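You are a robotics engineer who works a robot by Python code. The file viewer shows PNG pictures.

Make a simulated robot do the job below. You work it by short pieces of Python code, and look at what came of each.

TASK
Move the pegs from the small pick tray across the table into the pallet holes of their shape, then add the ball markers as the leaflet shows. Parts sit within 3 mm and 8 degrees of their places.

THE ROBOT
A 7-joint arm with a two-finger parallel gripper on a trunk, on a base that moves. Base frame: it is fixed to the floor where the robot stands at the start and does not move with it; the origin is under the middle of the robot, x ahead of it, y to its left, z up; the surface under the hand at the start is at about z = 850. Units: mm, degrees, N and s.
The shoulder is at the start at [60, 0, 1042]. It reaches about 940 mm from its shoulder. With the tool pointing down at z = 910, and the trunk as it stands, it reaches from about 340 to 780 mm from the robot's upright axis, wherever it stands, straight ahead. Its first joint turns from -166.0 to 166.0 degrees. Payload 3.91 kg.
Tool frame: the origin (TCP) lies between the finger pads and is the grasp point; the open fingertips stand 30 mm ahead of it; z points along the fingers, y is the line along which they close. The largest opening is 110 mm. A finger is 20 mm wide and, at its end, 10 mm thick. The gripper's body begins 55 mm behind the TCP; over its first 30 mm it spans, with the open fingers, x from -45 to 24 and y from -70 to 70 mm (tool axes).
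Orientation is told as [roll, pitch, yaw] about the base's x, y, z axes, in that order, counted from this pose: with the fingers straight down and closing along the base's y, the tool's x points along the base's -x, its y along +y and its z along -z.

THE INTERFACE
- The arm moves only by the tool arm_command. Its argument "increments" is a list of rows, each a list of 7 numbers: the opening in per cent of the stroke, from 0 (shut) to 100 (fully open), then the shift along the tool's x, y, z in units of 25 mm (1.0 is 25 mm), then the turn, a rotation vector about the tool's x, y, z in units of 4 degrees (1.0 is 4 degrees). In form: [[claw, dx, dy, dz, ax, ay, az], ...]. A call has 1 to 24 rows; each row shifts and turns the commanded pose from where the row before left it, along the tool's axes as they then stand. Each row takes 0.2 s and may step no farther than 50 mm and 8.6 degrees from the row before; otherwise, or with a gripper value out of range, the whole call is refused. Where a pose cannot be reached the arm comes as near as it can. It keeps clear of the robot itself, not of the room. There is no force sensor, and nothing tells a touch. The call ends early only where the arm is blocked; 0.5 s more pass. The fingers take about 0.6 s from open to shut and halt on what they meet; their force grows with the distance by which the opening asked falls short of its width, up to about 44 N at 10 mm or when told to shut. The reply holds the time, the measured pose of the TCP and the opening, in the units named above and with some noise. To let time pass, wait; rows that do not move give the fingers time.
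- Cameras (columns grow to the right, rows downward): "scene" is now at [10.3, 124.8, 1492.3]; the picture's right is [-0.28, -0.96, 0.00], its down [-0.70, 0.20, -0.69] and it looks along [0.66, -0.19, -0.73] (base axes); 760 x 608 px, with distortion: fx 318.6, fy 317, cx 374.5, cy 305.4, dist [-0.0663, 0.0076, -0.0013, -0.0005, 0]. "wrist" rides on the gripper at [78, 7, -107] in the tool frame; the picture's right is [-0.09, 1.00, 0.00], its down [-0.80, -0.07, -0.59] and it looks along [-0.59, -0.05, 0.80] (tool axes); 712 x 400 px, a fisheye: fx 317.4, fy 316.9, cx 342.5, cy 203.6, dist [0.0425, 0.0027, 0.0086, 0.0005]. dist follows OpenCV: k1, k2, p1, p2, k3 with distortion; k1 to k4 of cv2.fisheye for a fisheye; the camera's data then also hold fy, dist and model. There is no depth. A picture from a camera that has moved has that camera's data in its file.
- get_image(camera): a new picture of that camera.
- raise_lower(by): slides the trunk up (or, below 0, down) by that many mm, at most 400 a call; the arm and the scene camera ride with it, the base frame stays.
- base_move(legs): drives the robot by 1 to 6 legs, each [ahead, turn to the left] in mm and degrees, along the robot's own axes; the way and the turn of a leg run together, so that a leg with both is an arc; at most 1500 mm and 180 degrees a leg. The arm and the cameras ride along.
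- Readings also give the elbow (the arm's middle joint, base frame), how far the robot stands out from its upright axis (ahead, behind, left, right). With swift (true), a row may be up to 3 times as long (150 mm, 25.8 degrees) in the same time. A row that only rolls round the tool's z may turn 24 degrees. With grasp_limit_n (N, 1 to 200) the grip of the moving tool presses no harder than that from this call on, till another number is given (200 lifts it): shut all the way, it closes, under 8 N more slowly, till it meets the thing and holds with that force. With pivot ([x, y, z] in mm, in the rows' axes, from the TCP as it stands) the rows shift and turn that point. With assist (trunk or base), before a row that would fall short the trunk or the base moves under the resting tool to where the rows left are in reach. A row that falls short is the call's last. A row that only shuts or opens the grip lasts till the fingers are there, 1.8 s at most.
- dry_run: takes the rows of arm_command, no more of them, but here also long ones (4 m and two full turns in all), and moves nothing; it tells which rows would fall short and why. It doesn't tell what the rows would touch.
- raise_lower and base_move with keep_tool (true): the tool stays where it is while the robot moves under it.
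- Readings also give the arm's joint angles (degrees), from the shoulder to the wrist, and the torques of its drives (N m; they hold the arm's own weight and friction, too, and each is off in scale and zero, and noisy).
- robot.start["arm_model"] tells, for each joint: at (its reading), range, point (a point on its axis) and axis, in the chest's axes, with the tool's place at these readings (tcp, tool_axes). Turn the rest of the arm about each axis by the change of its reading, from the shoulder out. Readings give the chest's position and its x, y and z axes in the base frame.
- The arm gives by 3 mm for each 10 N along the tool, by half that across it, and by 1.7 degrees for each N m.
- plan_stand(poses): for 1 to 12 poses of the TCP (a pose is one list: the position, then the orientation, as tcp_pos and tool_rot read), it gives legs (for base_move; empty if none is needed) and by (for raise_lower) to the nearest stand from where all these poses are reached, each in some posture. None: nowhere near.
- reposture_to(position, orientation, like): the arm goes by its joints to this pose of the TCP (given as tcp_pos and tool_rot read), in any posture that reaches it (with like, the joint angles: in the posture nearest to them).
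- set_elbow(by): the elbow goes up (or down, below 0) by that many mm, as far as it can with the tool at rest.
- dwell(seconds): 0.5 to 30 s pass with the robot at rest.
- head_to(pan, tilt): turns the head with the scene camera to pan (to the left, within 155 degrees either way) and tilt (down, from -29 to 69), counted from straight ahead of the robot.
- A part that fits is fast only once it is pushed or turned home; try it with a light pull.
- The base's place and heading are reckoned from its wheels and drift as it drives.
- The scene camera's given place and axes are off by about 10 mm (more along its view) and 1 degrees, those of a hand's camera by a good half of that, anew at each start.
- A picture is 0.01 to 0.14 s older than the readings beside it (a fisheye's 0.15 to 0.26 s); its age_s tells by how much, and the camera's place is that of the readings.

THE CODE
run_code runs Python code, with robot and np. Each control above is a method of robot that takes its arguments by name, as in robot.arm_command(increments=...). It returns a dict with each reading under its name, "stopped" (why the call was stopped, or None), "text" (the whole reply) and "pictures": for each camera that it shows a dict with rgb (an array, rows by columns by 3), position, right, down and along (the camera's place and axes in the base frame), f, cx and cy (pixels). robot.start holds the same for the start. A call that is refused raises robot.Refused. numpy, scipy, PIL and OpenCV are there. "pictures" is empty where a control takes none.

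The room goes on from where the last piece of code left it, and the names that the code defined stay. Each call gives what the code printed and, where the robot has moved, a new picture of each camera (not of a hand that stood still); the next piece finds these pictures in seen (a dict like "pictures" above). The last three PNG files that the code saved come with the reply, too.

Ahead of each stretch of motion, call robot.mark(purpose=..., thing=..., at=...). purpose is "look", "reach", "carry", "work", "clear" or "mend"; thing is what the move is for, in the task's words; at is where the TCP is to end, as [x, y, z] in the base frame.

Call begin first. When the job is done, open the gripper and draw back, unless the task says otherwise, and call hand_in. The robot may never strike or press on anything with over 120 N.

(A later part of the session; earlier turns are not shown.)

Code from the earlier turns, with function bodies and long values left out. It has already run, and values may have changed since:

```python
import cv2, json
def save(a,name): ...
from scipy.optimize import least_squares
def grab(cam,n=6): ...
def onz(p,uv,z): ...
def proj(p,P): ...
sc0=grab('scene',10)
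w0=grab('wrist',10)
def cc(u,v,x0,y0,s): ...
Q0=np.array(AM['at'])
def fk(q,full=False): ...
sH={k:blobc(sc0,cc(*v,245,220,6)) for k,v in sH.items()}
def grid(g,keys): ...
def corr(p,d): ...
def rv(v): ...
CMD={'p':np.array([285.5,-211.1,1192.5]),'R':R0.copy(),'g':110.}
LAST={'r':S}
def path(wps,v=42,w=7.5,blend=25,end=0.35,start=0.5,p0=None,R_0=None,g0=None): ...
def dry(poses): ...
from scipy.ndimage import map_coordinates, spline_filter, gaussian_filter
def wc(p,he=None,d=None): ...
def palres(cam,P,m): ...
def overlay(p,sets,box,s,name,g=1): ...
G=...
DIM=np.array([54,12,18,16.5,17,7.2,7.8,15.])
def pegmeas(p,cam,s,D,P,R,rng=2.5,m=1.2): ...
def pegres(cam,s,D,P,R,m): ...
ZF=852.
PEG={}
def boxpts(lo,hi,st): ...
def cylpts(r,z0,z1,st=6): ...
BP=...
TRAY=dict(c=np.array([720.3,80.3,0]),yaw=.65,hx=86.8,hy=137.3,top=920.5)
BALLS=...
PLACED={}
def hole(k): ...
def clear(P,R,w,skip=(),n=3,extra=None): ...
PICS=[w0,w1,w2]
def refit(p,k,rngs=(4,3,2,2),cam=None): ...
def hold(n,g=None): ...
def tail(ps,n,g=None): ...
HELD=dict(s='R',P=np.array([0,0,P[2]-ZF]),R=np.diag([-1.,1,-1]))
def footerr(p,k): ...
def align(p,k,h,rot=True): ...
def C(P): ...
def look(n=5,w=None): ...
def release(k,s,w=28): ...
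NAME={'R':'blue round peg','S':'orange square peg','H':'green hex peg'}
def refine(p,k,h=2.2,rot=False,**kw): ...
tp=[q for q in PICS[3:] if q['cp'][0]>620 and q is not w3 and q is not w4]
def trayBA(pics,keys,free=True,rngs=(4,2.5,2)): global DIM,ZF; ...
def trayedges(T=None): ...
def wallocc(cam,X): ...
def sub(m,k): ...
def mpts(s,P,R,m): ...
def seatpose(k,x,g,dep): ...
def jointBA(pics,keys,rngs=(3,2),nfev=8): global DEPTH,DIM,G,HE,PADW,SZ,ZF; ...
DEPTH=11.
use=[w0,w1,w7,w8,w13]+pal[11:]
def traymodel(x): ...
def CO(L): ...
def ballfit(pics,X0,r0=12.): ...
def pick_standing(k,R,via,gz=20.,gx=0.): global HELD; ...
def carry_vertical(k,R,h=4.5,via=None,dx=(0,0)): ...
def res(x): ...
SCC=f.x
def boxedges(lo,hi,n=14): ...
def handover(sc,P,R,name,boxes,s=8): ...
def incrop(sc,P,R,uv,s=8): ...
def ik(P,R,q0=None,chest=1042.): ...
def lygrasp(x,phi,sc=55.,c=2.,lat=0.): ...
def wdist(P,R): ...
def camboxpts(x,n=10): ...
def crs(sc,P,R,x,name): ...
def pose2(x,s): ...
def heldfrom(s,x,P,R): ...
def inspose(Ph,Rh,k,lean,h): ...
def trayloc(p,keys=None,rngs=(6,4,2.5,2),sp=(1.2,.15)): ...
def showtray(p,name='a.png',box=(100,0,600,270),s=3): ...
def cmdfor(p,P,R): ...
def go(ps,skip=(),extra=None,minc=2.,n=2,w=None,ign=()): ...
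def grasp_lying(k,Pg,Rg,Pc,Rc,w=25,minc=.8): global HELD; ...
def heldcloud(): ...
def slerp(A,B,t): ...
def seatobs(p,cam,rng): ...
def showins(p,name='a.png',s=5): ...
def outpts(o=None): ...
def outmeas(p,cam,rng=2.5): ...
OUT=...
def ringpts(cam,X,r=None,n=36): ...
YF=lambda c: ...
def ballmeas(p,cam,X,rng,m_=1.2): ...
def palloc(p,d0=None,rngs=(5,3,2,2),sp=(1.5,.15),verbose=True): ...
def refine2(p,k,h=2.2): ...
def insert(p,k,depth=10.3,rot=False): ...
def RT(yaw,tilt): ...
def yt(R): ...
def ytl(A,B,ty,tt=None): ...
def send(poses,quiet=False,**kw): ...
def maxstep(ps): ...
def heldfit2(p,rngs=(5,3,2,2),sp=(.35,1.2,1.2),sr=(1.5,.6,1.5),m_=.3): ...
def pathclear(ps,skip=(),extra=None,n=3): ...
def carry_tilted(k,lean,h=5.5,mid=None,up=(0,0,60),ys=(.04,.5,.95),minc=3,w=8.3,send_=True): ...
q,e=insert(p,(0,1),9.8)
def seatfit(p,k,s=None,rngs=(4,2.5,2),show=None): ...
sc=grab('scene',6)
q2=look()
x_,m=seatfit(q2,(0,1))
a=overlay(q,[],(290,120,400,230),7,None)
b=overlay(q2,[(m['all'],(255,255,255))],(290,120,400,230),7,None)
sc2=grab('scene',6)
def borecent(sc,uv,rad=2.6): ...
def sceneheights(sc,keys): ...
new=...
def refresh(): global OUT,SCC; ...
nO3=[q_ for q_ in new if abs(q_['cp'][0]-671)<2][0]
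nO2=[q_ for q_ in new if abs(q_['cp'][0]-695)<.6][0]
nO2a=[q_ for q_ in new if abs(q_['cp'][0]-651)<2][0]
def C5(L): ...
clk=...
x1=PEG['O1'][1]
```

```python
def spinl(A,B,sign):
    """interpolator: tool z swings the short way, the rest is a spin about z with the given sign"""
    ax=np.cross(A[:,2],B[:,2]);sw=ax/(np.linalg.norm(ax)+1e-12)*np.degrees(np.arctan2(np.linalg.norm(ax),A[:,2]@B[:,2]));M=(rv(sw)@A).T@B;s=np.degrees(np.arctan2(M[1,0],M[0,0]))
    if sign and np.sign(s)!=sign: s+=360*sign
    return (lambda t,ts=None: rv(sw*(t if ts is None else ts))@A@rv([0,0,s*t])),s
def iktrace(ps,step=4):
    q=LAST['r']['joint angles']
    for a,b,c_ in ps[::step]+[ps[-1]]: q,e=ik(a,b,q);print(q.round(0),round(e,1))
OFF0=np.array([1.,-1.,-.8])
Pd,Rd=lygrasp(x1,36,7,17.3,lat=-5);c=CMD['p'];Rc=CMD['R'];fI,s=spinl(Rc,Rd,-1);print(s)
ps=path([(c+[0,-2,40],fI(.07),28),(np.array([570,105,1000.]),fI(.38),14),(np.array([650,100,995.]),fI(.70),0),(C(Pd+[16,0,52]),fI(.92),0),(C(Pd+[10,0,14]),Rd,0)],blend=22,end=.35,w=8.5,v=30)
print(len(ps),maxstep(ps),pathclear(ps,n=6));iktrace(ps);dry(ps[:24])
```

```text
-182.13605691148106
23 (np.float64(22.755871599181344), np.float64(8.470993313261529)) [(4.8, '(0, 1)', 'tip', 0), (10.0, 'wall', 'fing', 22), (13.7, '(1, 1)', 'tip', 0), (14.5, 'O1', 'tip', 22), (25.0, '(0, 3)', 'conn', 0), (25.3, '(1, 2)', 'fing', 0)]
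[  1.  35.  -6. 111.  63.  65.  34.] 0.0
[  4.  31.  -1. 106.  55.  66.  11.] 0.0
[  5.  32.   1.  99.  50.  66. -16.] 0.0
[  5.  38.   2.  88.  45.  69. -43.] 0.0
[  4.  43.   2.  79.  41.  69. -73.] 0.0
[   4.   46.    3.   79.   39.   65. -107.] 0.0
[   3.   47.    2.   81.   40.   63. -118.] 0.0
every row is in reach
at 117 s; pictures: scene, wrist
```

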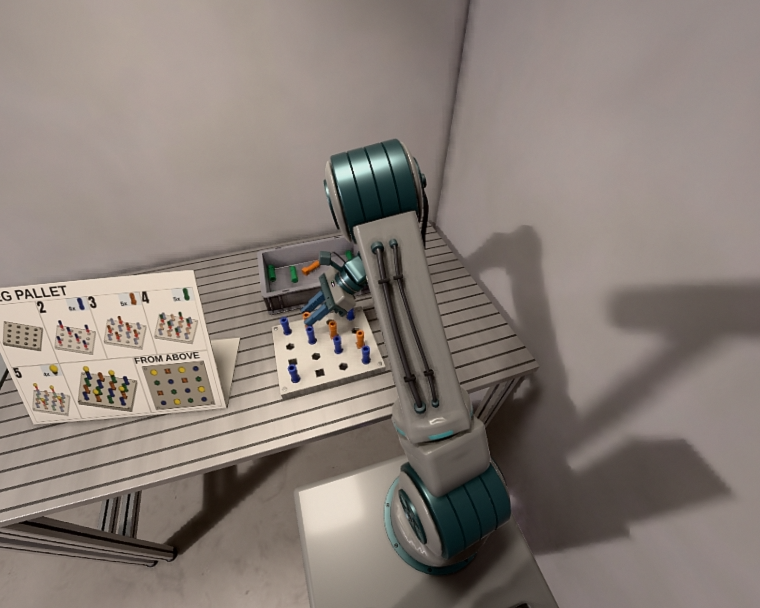

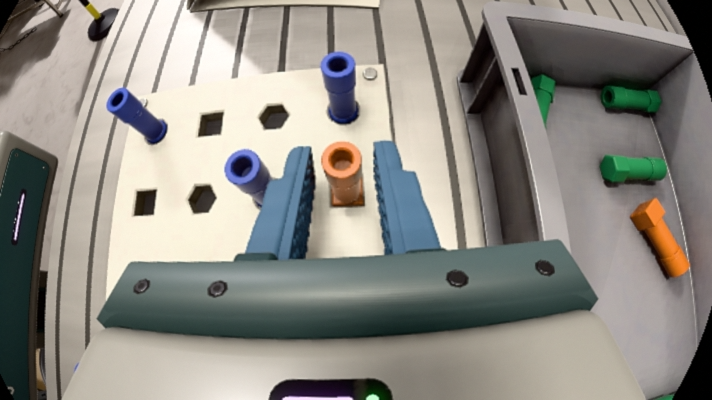

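```python
robot.mark(purpose='reach',thing='orange square peg along the wall',at=Pd.tolist())
send(tail(ps,2));p=look();trayloc(p);x,m=refit(p,'O1',cam=wc(p,None,p['d']));showtray(p);print(LAST['r']['elbow'])
```

```text
t 122.0 cmd [653.58  99.36 920.26] [ 94.14 -36.  ] meas [655.5, 100.6, 921.3] [0.2, -36.1, 94.2] w 0.0 q [3.6, 47.3, 2.8, 80.6, 38.8, 62.6, -117.5] chest [1.3, 0.4, 1042.3]
off [0.1  2.18 1.54] [0.1  0.03 0.12]
trayloc [ 1.21 -3.44 -1.5  -0.07 -0.11 -0.12] [('O1', 66), ('O5', 98), ('G2', 60), ('G5', 61)] sd [0.19 0.27 0.2 ] true-cmd [ 1.31 -1.26  0.04] [ 0.03 -0.07  0.  ]
O1 [637.58 114.72] [-85.59] shift [-0.8  -0.01] [0.26] n 72 of 77 res 0.34 bias 0.55
[363.0, -17.8, 1269.8]
at 122 s; pictures: scene, wrist, a.png
```

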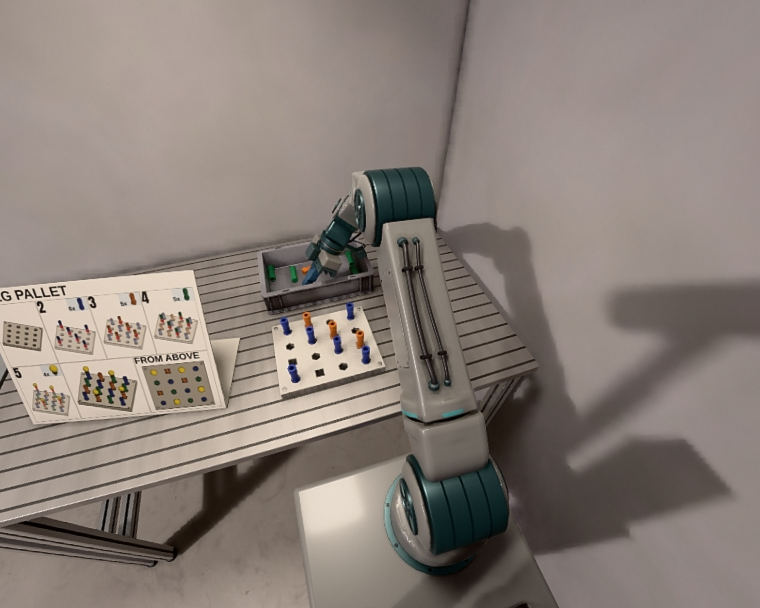

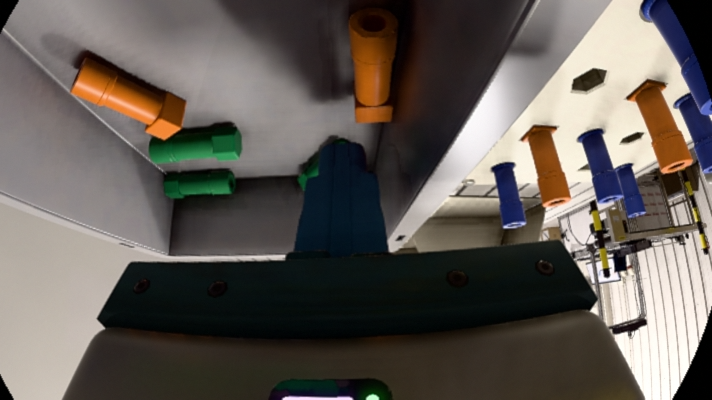

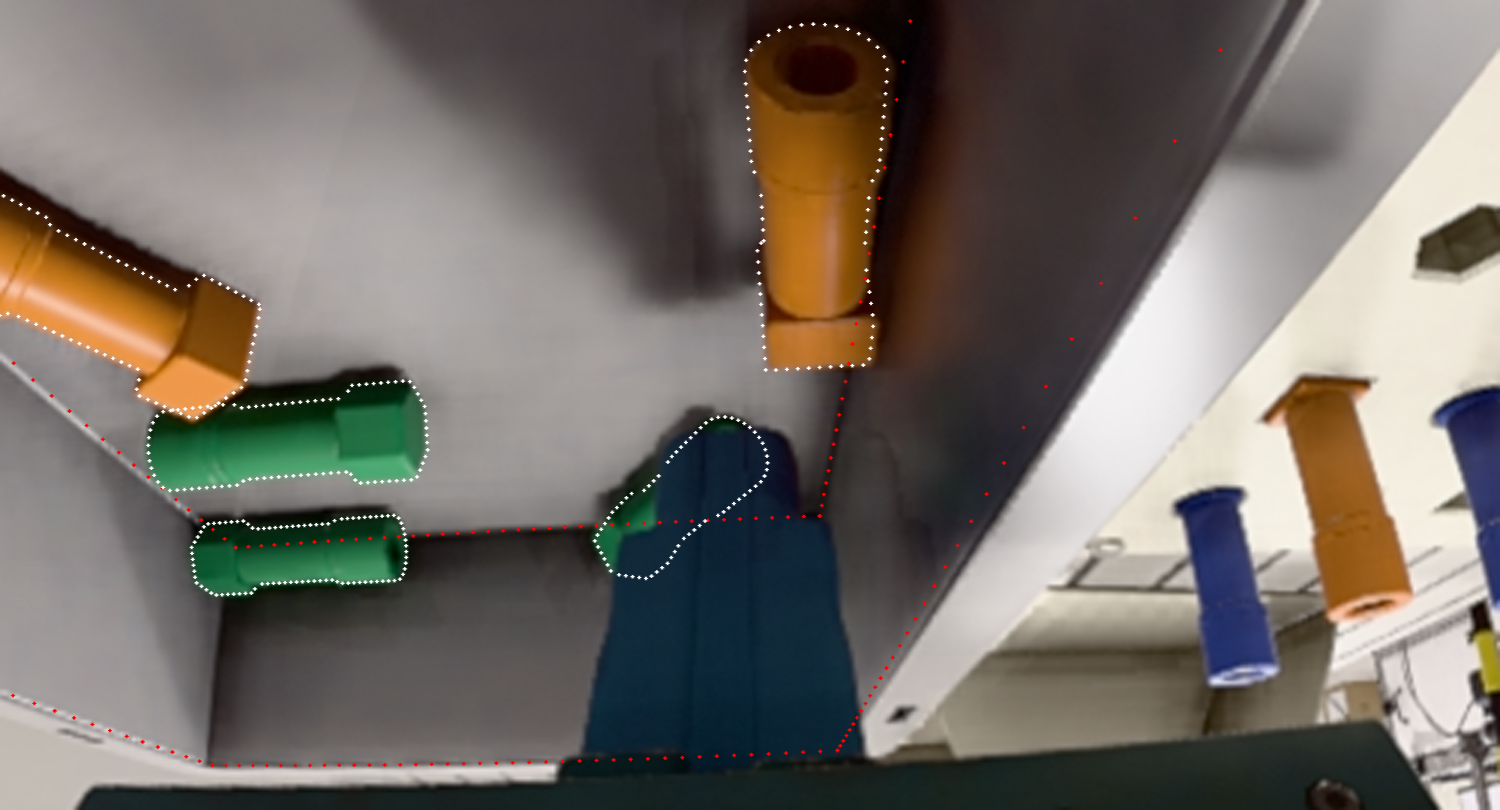

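```python
def drag(k,p,x,phi,lat,legs,phi2,hover=24,press=1.7,s_=7,others=None,w=27):
    s=PEG[k][0];hgt=DIM[2+'RSH'.index(s)]
    Pd,Rd=lygrasp(x,phi,s_,hgt,lat=lat);Pc,Rc=cmdfor(p,Pd,Rd);mv=np.r_[legs[-1],0.];xn=x+mv;Pg,Rg=lygrasp(xn,phi2,56)
    print(clear(Pd,Rd,0,[k],2),clear(Pd+mv,Rd,0,[k],2),clear(Pg,Rg,26,[k],4))
    robot.mark(purpose='work',thing='slide the %s away from the tray wall'%NAME[s],at=(Pd+mv).tolist())
    dz=np.array([0,0,-press]);c=CMD['p']
    ps=[(Pc+(c-Pc)*[.35,.35,.65],Rc,0),(Pc+(c-Pc)*[.06,.06,.25],Rc,0),(Pc+[0,0,.4],Rc,0),(Pc+dz,Rc,0),(Pc+dz,Rc,0)]+path([(Pc+dz+np.r_[l,0],Rc,0) for l in legs],v=11,blend=10,p0=Pc+dz,R_0=Rc,g0=0,end=.4,start=.35)
    ps+=[(Pc+dz+mv,Rc,0),(Pc+mv+[0,0,4],Rc,0)]
    send(ps,quiet=True)
    robot.mark(purpose='reach',thing=NAME[s],at=Pg.tolist())
    Ph_,Rh_=cmdfor(p,Pg+[0,0,hover],Rg);PEG[k][1]=xn
    go(path([(Ph_,Rh_,w)],v=18),skip=[k]);p2=look();trayloc(p2,[a for a in PEG if a!=k]);x2,m=refit(p2,k,(10,7,4,2,2),cam=wc(p2,None,p2['d']));PEG[k][1]=x2;showtray(p2);return p2,x2
p2,x2=drag('O1',p,x,36,-4.5,[(52,-9)],36)
```

```text
[(-0.3, 'wall', 'fing'), (17.1, 'floor', 'tip')] [(13.1, 'wall', 'cam'), (17.1, 'floor', 'tip')] [(1.8, 'floor', 'tip'), (12.3, 'wall', 'rail'), (40.0, 'O5', 'tip'), (47.3, 'G3', 'rail')]
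5 [(17.0, 'wall', 'cam', 0), (21.7, 'floor', 'tip', 0), (33.8, 'G2', 'tip', 0), (34.5, 'O5', 'tip', 0), (66.9, 'G3', 'fing', 4)]
t 127.0 cmd [693.33  41.39 914.12] [ 94.41 -35.98] meas [693.0, 41.4, 913.9] [0.1, -36.1, 94.4] w 27.3 q [7.5, 54.4, 0.9, 67.4, 36.8, 70.8, -117.9] chest [1.3, 0.3, 1042.4]
off [ 1.51 -0.71 -0.34] [ 0.07 -0.03  0.2 ]
trayloc [-0.97 -1.44 -0.22  0.1   0.02 -0.  ] [('O5', 77), ('G1', 32), ('G2', 18), ('G5', 20)] sd [0.34 0.48 0.3 ] true-cmd [ 0.53 -2.16 -0.57] [ 0.17 -0.01  0.19]
O1 [689.15 105.84] [-85.98] shift [-0.43  0.11] [-0.38] n 64 of 66 res 0.18 bias 0.1
at 127 s; pictures: scene, wrist, a.png
```

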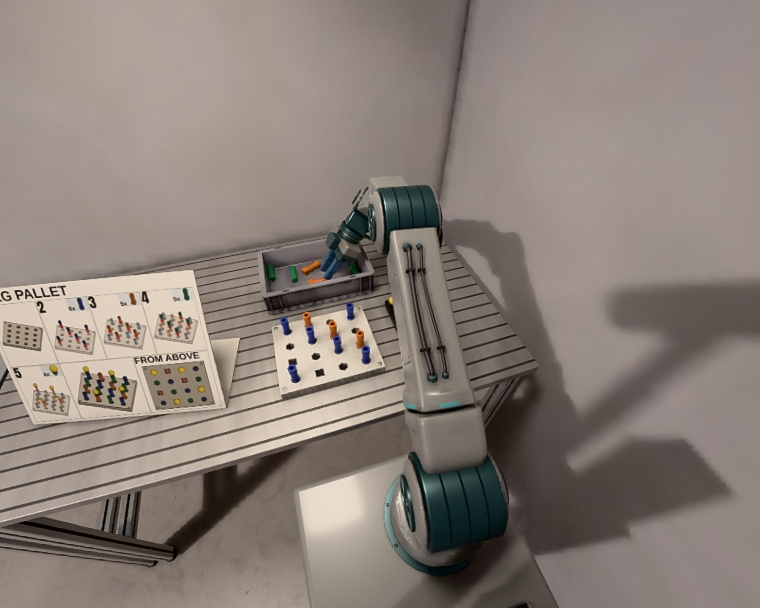

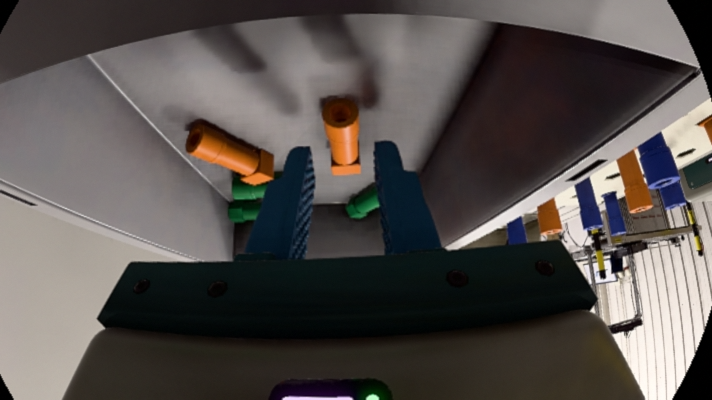

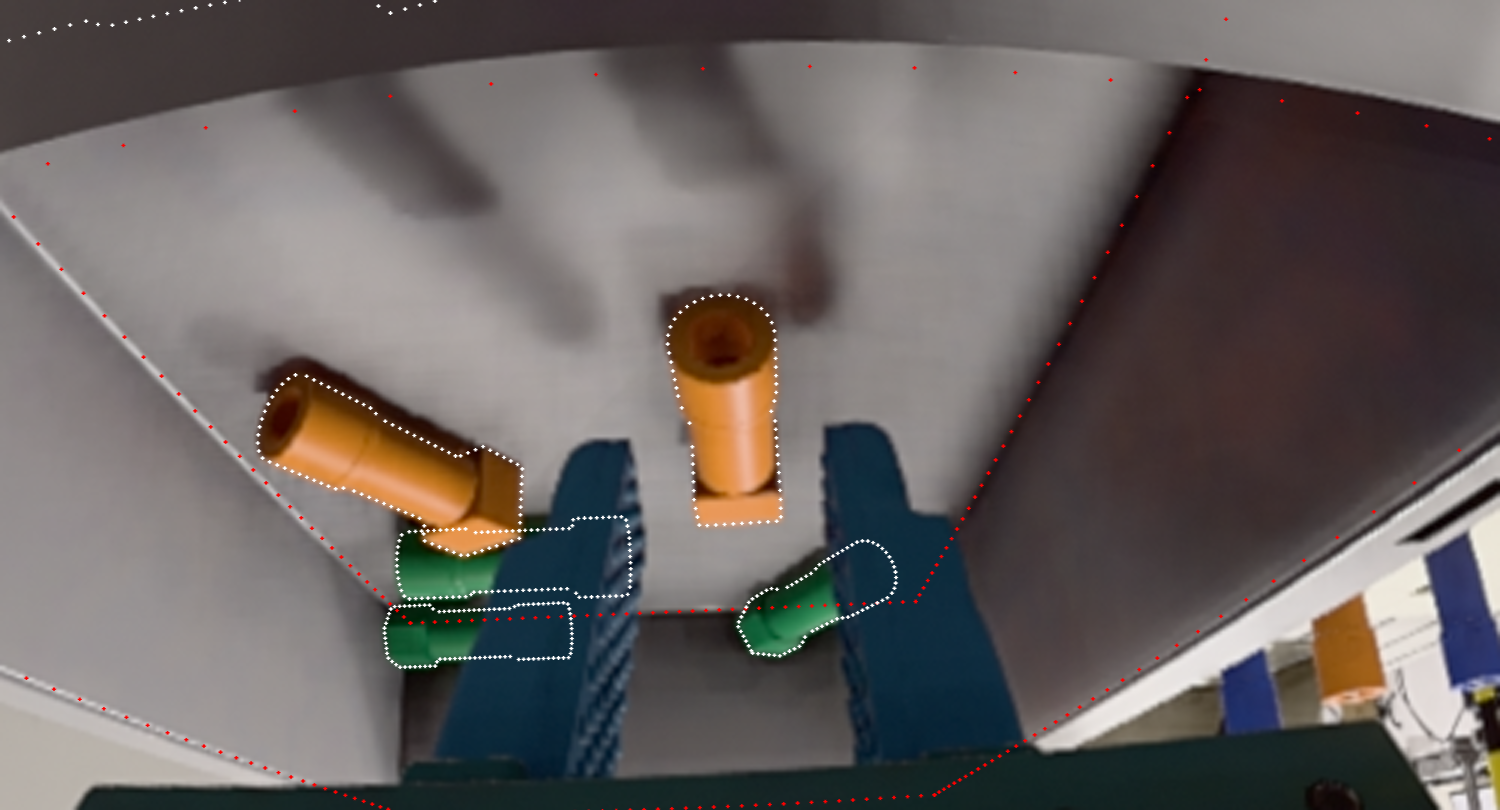

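```python
Pg,Rg=lygrasp(x2,36,56);p=grasp_lying('O1',Pg,Rg,*cmdfor(p2,Pg,Rg),w=26)
OFF0=np.array([1.,-.3,-.5])
ps=carry_tilted((2,0),0,up=(0,0,62),send_=False);iktrace(ps);dry(ps[:24])
Pi,Ri=inspose(HELD['P'],HELD['R'],(2,0),0,-10);print(clear(Pi,Ri,28,[],4))
```

```text
5 [(1.8, 'floor', 'tip'), (11.4, 'wall', 'rail'), (40.6, 'O5', 'tip'), (47.2, 'G3', 'rail')]
t 128.8 cmd [693.24  42.37 890.72] [ 93.83 -35.83] meas [693.8, 42.6, 889.7] [0.0, -35.9, 93.8] w 17.0 q [7.6, 56.1, 1.4, 68.2, 37.2, 68.1, -118.7] chest [1.4, 0.4, 1042.4]
off [ 0.9   0.83 -1.39] [ 0.32  0.11 -0.07]
held [-39.49  -0.    57.57]
(np.float64(30.143966317548188), np.float64(7.8878072965439525))
21 [(6.0, 'pallet', 'held', 20), (7.5, 'wall', 'held', 7), (13.4, 'floor', 'held', 0), (20.7, '(0, 1)', 'held', 13), (25.1, '(0, 0)', 'conn', 20), (25.8, '(1, 1)', 'held', 14)]
[   7.   54.    0.   69.   36.   68. -117.] 0.0
[ -3.  40.  -4.  79.  21.  61. -86.] 0.0
[-14.  35.  -6.  83.   1.  68. -42.] 0.0
[-18.  38.  -3.  79.  -1.  90. -13.] 0.0
[-19.  42.  -2.  81.  11. 105.  11.] 0.0
[-19.  48.  -0.  83.  15. 101.  13.] 0.0
[-18.  48.  -0.  83.  14. 101.  13.] 0.0
every row is in reach
[(9.1, '(0, 0)', 'conn'), (19.6, '(1, 1)', 'fing'), (21.8, '(0, 1)', 'rail'), (30.1, 'pallet', 'tip')]
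at 129 s; pictures: scene, wrist
```

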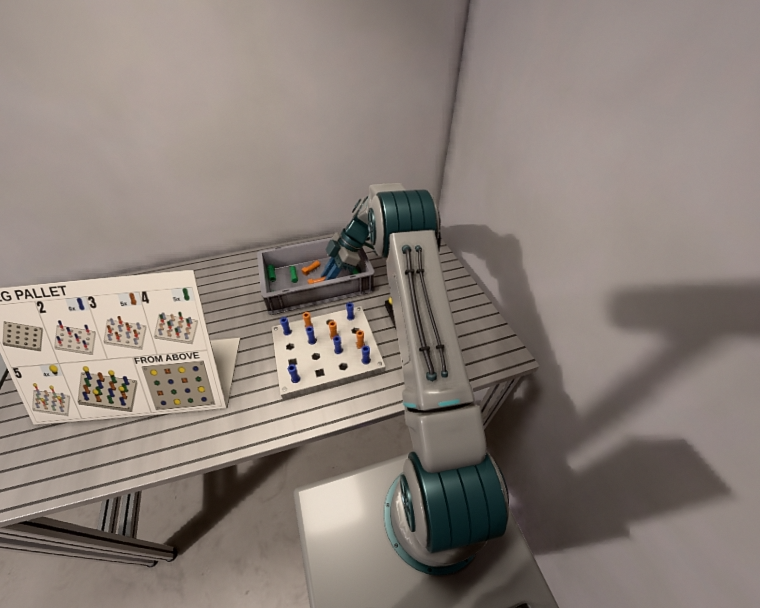

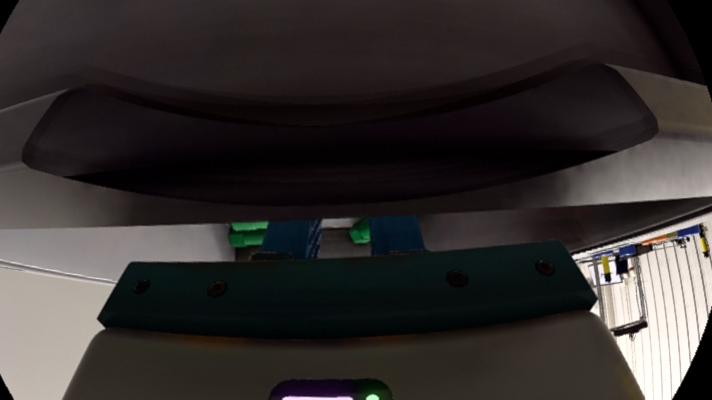

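```python
cam=corr(sc0,SCC);_,_,pj,aj=fk(Q0,True);pj=pj+[0,0,1042.2];W_=pj[5];e1=-aj[4];e2=aj[5];e3=np.cross(e1,e2);e3*=-np.sign(e3[2]);print(e1,e2,e3)
def fa(l,w,h): return W_+np.outer(l,e1)+np.outer(w,e2)+np.outer(h,e3)
l=np.linspace(0,220,23);o=np.ones(23)
sets=[(proj(cam,fa(l,o*0,o*0)),(255,255,255))]+[(proj(cam,fa(l,o*w,o*h)),c) for w,h,c in[(35,35,(255,0,0)),(35,-35,(255,0,0)),(35,50,(255,255,0)),(0,45,(0,255,0))]]
overlay(sc0,sets,(520,50,760,290),5,'a.png',.8)
```

```text
[-0.85  0.5   0.16] [0.51 0.86 0.  ] [-0.14  0.08 -0.99]
at 129 s; pictures: a.png
```

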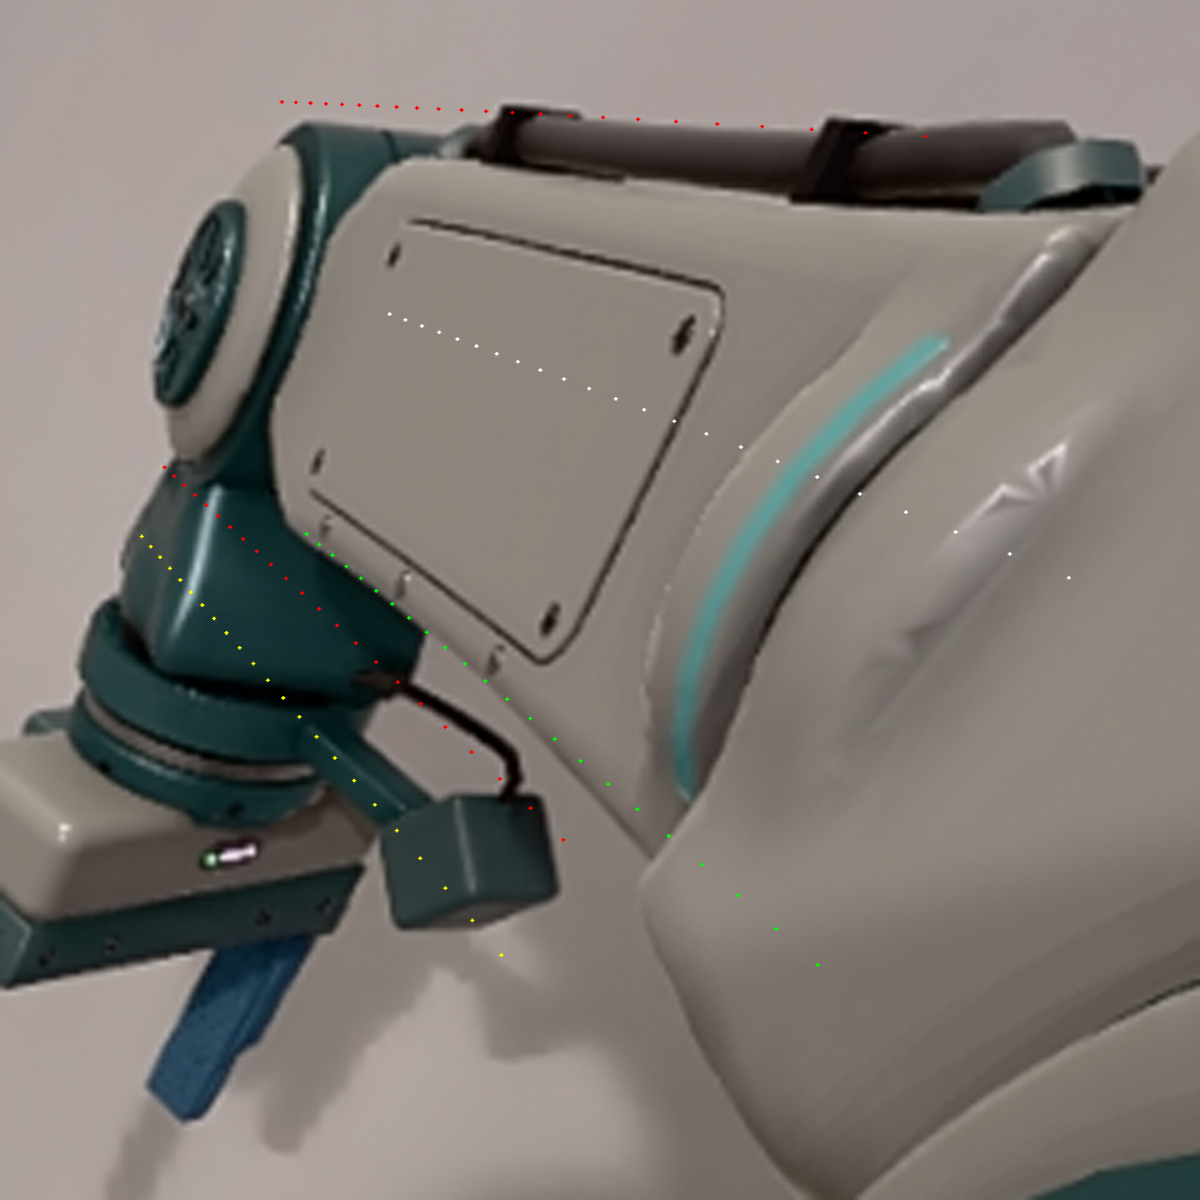

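```python
ps=carry_tilted((3,1),0,up=(0,0,62),send_=False,mid=[585,85,1012]);iktrace(ps,3)
Pi,Ri=inspose(HELD['P'],HELD['R'],(3,1),0,-10);print(clear(Pi,Ri,28,[],4))
p=carry_tilted((3,1),0,up=(0,0,62),mid=[585,85,1012])
```

```text
(np.float64(30.150624611489096), np.float64(7.8878072965439525))
21 [(6.0, 'pallet', 'held', 20), (6.2, 'wall', 'held', 6), (13.4, 'floor', 'held', 0), (24.1, '(1, 1)', 'held', 13), (25.4, '(0, 1)', 'held', 12), (26.9, '(3, 0)', 'tip', 20)]
[   7.   54.    0.   69.   36.   68. -117.] 0.0
[  0.  43.  -3.  77.  26.  63. -96.] 0.0
[ -8.  35.  -5.  85.  10.  61. -64.] 0.0
[-14.  32.  -4.  87.  -4.  71. -33.] 0.0
[-16.  33.  -2.  88.  -2.  87. -15.] 0.0
[-16.  34.  -1.  92.   5.  98.   2.] 0.0
[-15.  39.  -1.  98.  11.  96.   9.] 0.0
[-14.  41.  -0.  98.  11.  94.   9.] 0.0
[(9.1, '(1, 1)', 'conn'), (19.6, '(2, 2)', 'fing'), (21.6, '(3, 0)', 'tip'), (21.8, '(1, 2)', 'rail')]
(np.float64(30.150624611489096), np.float64(7.8878072965439525))
21 [(6.0, 'pallet', 'held', 20), (6.2, 'wall', 'held', 6), (13.4, 'floor', 'held', 0), (24.1, '(1, 1)', 'held', 13), (25.4, '(0, 1)', 'held', 12)]
t 133.5 cmd [414.33 129.61 941.25] [ 0.78 53.94] meas [415.8, 130.9, 939.2] [0.1, 54.0, 1.0] w 17.0 q [-36.7, 46.0, -31.6, 97.7, 23.1, 98.9, -7.9] chest [1.0, 1.0, 1041.7]
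off [ 0.88  0.69 -2.15] [-0.02  0.04  0.01]
palloc [ 1.87  0.71  0.5   0.01 -0.02  0.14] n 13 29 balls 2 [((3, 0), 32, [-0.1, 0.0]), ((3, 3), 52, [0.0, 0.1])] sd [0.26 0.23 0.38] true-cmd [ 2.75  1.4  -1.66]
held dx [ 0.05  1.12  0.48 -0.56  0.   -0.75  0.03  0.37] foot [-39.48  -0.04  56.77] n 15 24 of 59 res 0.15
foot - hole [2.37 1.6  4.83] tilt [-0.01  0.58] yaw -0.6
elbow [308.5, 158.9, 1284.3]
at 134 s; pictures: scene, wrist, a.png
```

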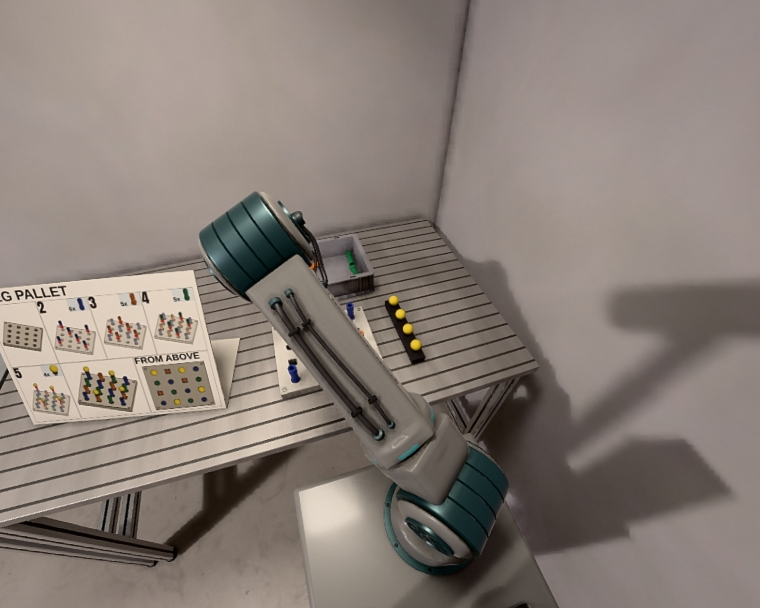

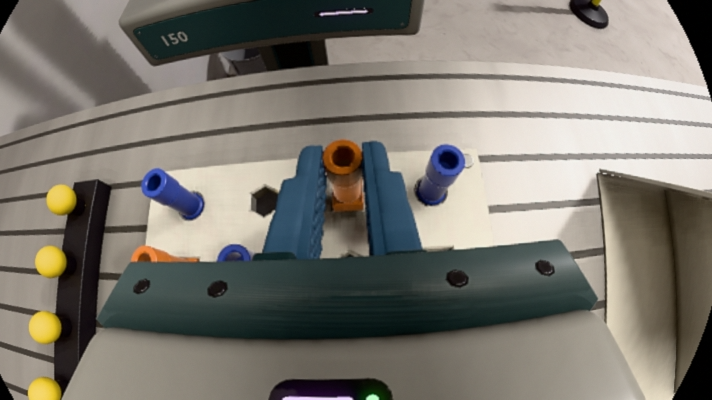

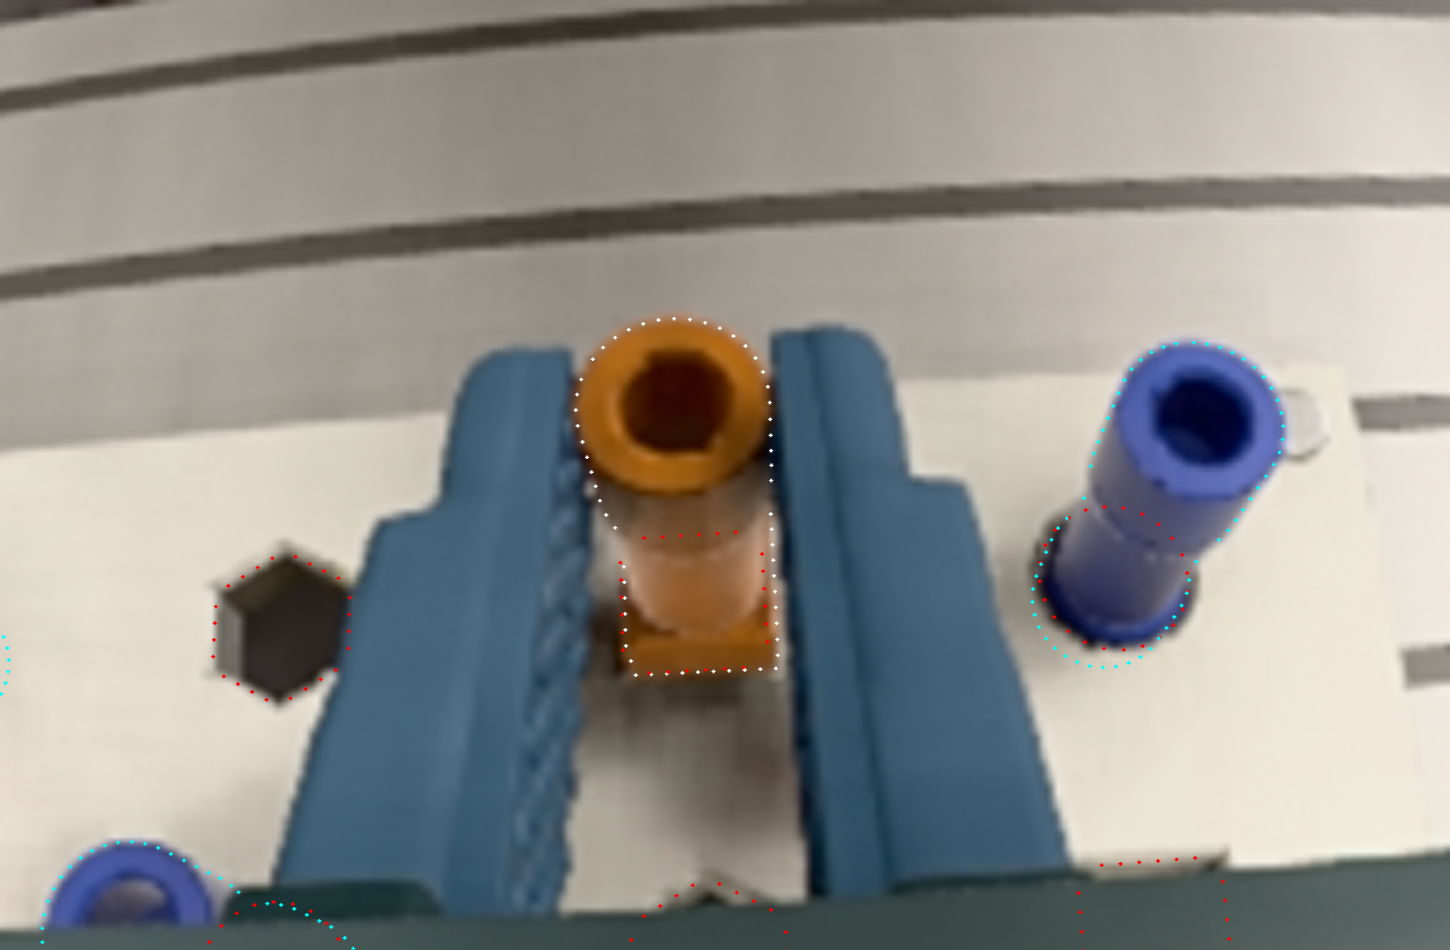

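```python
p,e=refine2(p,(3,1));assert np.hypot(*e[:2])<1.4
q,e=insert(p,(3,1),9.8)
```

```text
foot - hole [2.37 1.6  4.83] tilt [-0.01  0.58] yaw -0.6
t 134.2 cmd [411.3  128.23 938.85] [ 1.38 53.37] meas [411.1, 127.6, 936.4] [-0.1, 53.5, 1.2] w 17.0 q [-37.0, 45.8, -31.7, 98.6, 22.7, 97.8, -8.2] chest [1.1, 1.1, 1041.7]
off [ 1.94  0.91 -1.31] [-0.08  0.09 -0.09]
palloc [ 0.74  0.32  0.    0.01 -0.01  0.05] n 12 28 balls 2 [((3, 0), 33, [-0.0, 0.3]), ((3, 3), 52, [-0.0, 0.0])] sd [0.25 0.24 0.35] true-cmd [ 2.69  1.23 -1.31]
held dx [ 0.06  1.32  0.63 -0.65 -0.02 -0.16  0.21  0.62] foot [-39.43  -0.07  56.57] n 16 26 of 59 res 0.19
foot - hole [-0.   -0.2   2.73] tilt [-0.09  0.16] yaw 0.4
foot - hole [-0.   -0.2   2.73] tilt [-0.09  0.16] yaw 0.4
foot - hole [-0.   -0.2   2.73] tilt [-0.09  0.16] yaw 0.4
t 135.5 cmd [411.3  128.43 926.32] [ 1.38 53.37] meas [412.1, 129.9, 925.0] [0.2, 53.5, 1.4] w 17.0 q [-36.6, 46.9, -31.1, 98.7, 23.2, 96.6, -8.6] chest [1.1, 1.3, 1041.6]
off [ 0.62  0.85 -1.9 ] [ 0.06  0.1  -0.16]
palloc [ 1.92 -0.02  1.18  0.02 -0.01  0.08] n 16 30 balls 2 [((3, 0), 31, [0.0, 0.0]), ((3, 3), 55, [-0.1, -0.0])] sd [0.23 0.21 0.35] true-cmd [ 2.55  0.83 -0.72]
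foot - hole [-0.15 -0.21 -9.21] tilt [0.06 0.16] yaw 0.35
[0.63, -19.27, -3.95, -4.53, -0.75, 0.85, 0.0]
at 136 s; pictures: scene, wrist, a.png
```

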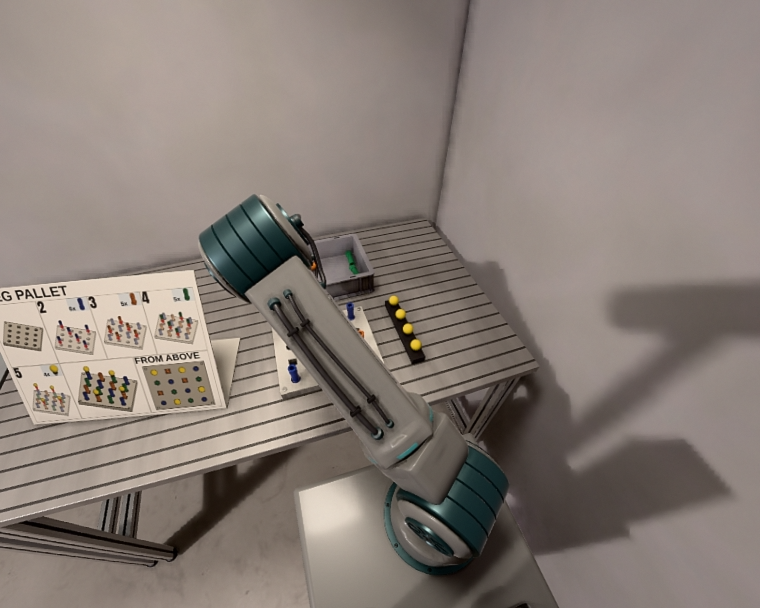

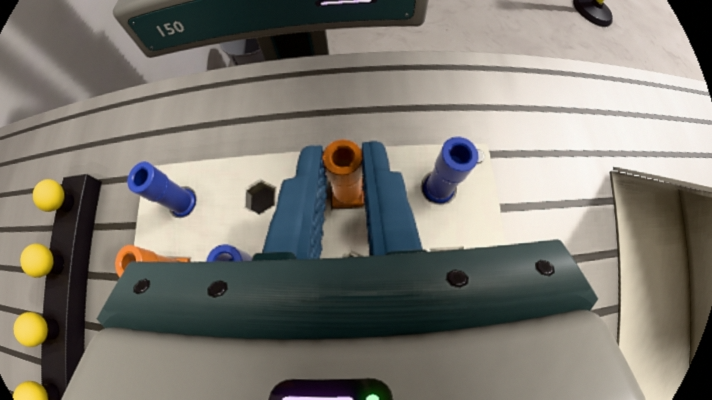

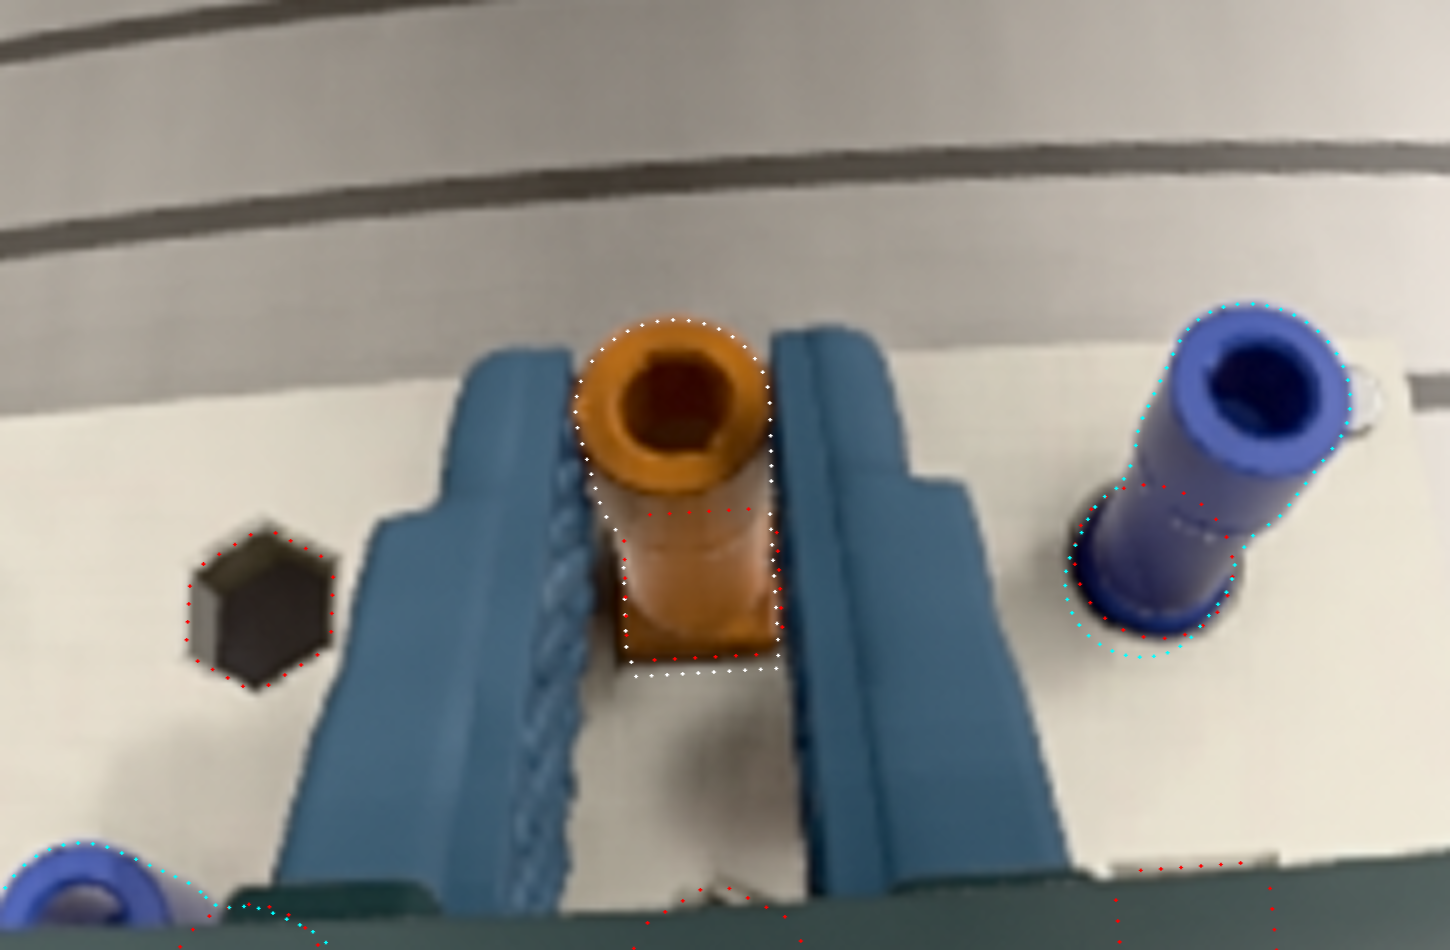

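```python
x5=PEG['O5'][1]
for leg in[(-75,-23),(-70,-28),(-65,-25),(-60,-28)]:
    Pg,Rg=lygrasp(x5+[leg[0],leg[1],0],36,56);print(leg,[c for c in clear(Pg,Rg,26,['O5'],4) if c[1]!='floor'],round(wdist(Pg,Rg)))
Pd,Rd=lygrasp(x5,13,7,17.3);print(wdist(Pd+[0,0,40],Rd),yt(Rd))
release((3,1),'S',28);OFF0=np.array([1.3,-.5,-.5])
c=CMD['p'];Rc=CMD['R']
ps=path([(c+[2,0,42],ytl(Rc,Rd,.02,.05),28,24),(np.array([560,120,985.]),ytl(Rc,Rd,.45,.55),10),(C(Pd+[-30,0,62]),ytl(Rc,Rd,.92,.95),0),(C(Pd+[0,0,14]),Rd,0,26)],blend=22,end=.3,w=8.3)
print(maxstep(ps));iktrace(ps)
robot.mark(purpose='reach',thing='orange square peg',at=Pd.tolist())
go(ps);p=look();trayloc(p);x,m=refit(p,'O5',cam=wc(p,None,p['d']));showtray(p);print(LAST['r']['elbow'])
```

```text
(-75, -23) [(3.0, 'wall', 'cam'), (41.6, 'G3', 'fing'), (50.9, 'G4', 'rail')] 710
(-70, -28) [(6.0, 'wall', 'rail'), (36.8, 'G3', 'fing'), (48.2, 'G4', 'rail')] 716
(-65, -25) [(5.0, 'wall', 'cam'), (38.6, 'G3', 'fing'), (48.1, 'G4', 'rail')] 720
(-60, -28) [(6.0, 'wall', 'rail'), (34.7, 'G3', 'fing'), (46.6, 'G4', 'rail')] 726
721.4175424319144 (np.float64(121.73257187255177), np.float64(-13.0))
(np.float64(23.672806407353548), np.float64(7.97321492903442))
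[-22.  41. -10.  99.  14.  93.   3.] 0.0
[-19.  36.  -3.  93.   1.  90.  -7.] 0.0
[-18.  35.   0.  88. -10.  76. -28.] 0.0
[-12.  39.   3.  80.  -7.  68. -61.] 0.0
[ -5.  50.   5.  60.   4.  72. -99.] 0.0
[  -5.   66.    3.   37.    9.   83. -117.] 0.0
[  -5.   66.    1.   37.   11.   83. -118.] 0.0
21 [(4.0, '(3, 1)', 'tip', 0), (14.3, 'O5', 'tip', 20), (22.0, 'G2', 'tip', 20), (22.6, 'wall', 'tip', 14), (22.9, '(3, 0)', 'tip', 0)]
t 140.8 cmd [744.73 110.31 921.4 ] [121.73 -13.  ] meas [743.5, 110.4, 920.9] [-0.1, -13.2, 122.0] w 0.0 q [-5.6, 66.0, 0.0, 36.8, 11.9, 83.2, -118.3] chest [0.3, -0.2, 1040.9]
off [ 0.34 -0.28  0.53] [0.18 0.07 0.16]
trayloc [ 0.59 -1.59  1.3  -0.25 -0.04 -0.1 ] [('O5', 84), ('G1', 29), ('G2', 26), ('G5', 71)] sd [0.21 0.27 0.3 ] true-cmd [ 0.93 -1.87  1.83] [-0.07  0.02  0.06]
O5 [744.4  113.47] [-58.47] shift [0.63 0.  ] [-0.2] n 90 of 91 res 0.14 bias 0.27
[421.8, 36.8, 1160.7]
at 141 s; pictures: scene, wrist, a.png
```

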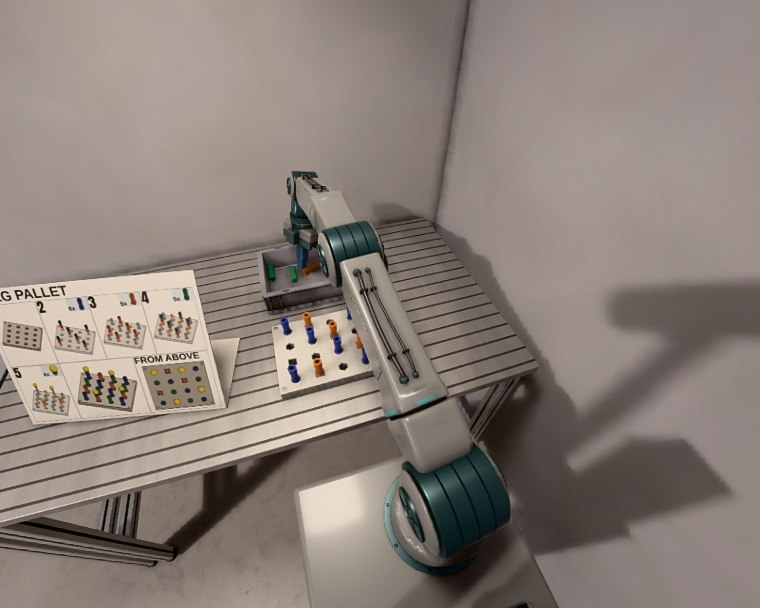

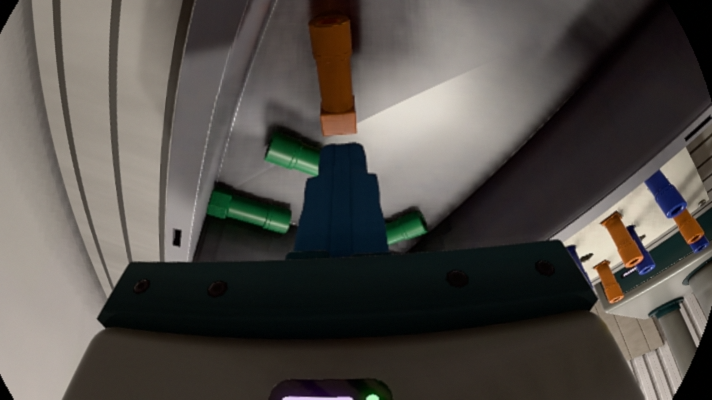

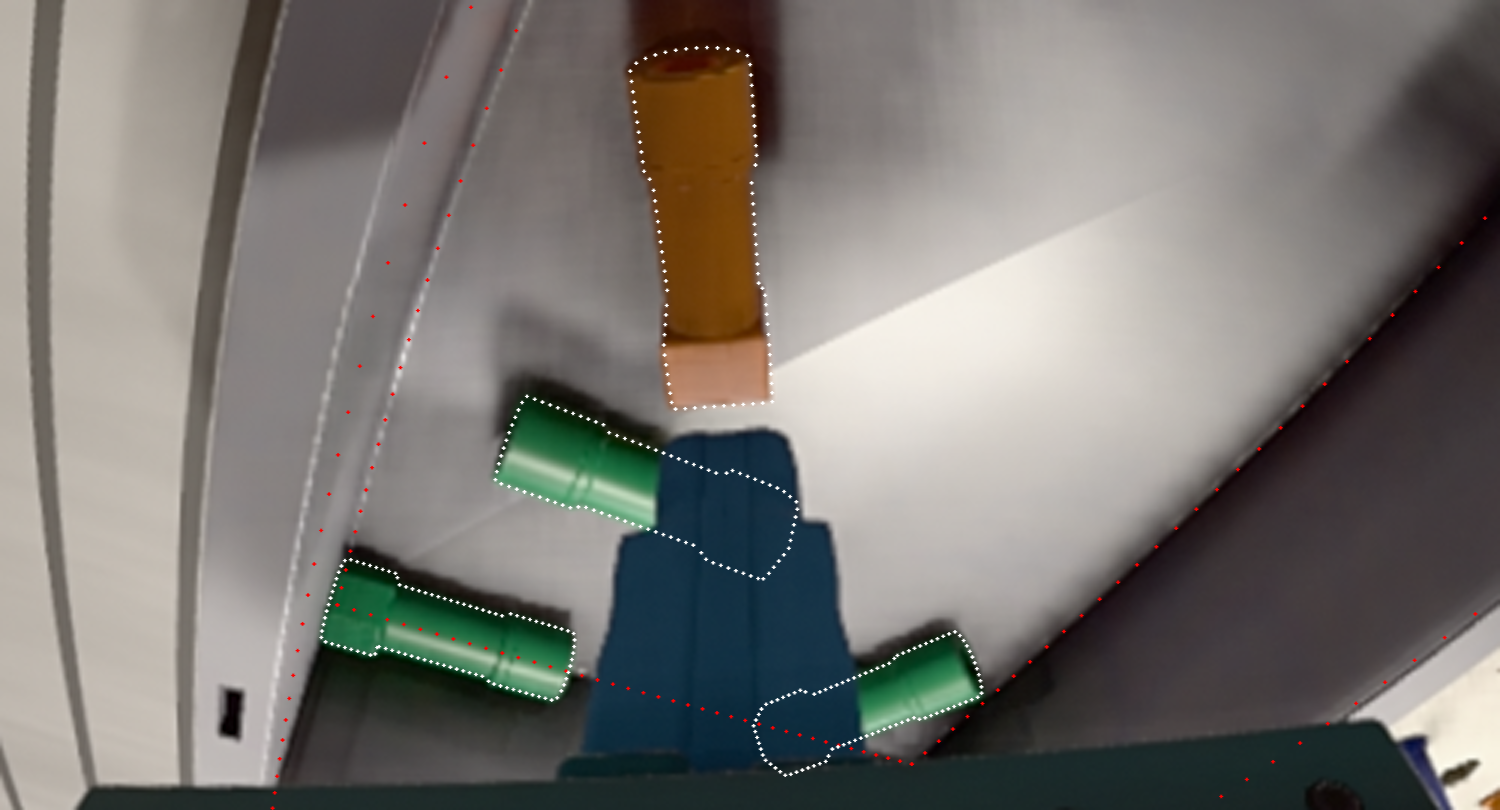

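```python
p2,x2=drag('O5',p,x,13,0,[(-70,-28)],36,press=1.3)
Pg,Rg=lygrasp(x2,36,56);print(clear(Pg,Rg,26,['O5'],4))
```

```text
[(10.5, 'G2', 'tip'), (17.2, 'floor', 'tip')] [(17.2, 'floor', 'tip'), (30.0, 'wall', 'fing')] [(1.8, 'floor', 'tip'), (6.0, 'wall', 'rail'), (36.7, 'G3', 'fing'), (48.1, 'G4', 'rail')]
5 [(19.7, 'floor', 'tip', 0), (20.0, 'wall', 'rail', 4), (50.8, 'G3', 'fing', 4), (52.5, 'G2', 'tip', 0), (64.3, 'G1', 'tip', 0)]
t 146.1 cmd [707.87  31.27 912.33] [121.47 -36.05] meas [707.5, 32.5, 911.5] [-0.4, -36.1, 121.8] w 26.8 q [7.6, 69.2, 6.2, 37.6, 23.0, 95.3, -128.2] chest [0.0, -0.2, 1040.9]
off [-0.33  1.68  0.21] [ 0.09 -0.13  0.08]
trayloc [ 2.36 -3.4  -0.69 -0.13  0.09 -0.14] [('G1', 20), ('G2', 43), ('G5', 70)] sd [0.38 0.61 0.38] true-cmd [ 2.03 -1.72 -0.48] [-0.04 -0.05 -0.06]
O5 [675.5   84.73] [-57.73] shift [ 1.1  -0.74] [0.74] n 65 of 67 res 0.3 bias -0.16
[(1.8, 'floor', 'tip'), (6.0, 'wall', 'rail'), (36.1, 'G3', 'fing'), (47.7, 'G4', 'rail')]
at 146 s; pictures: scene, wrist, a.png
```

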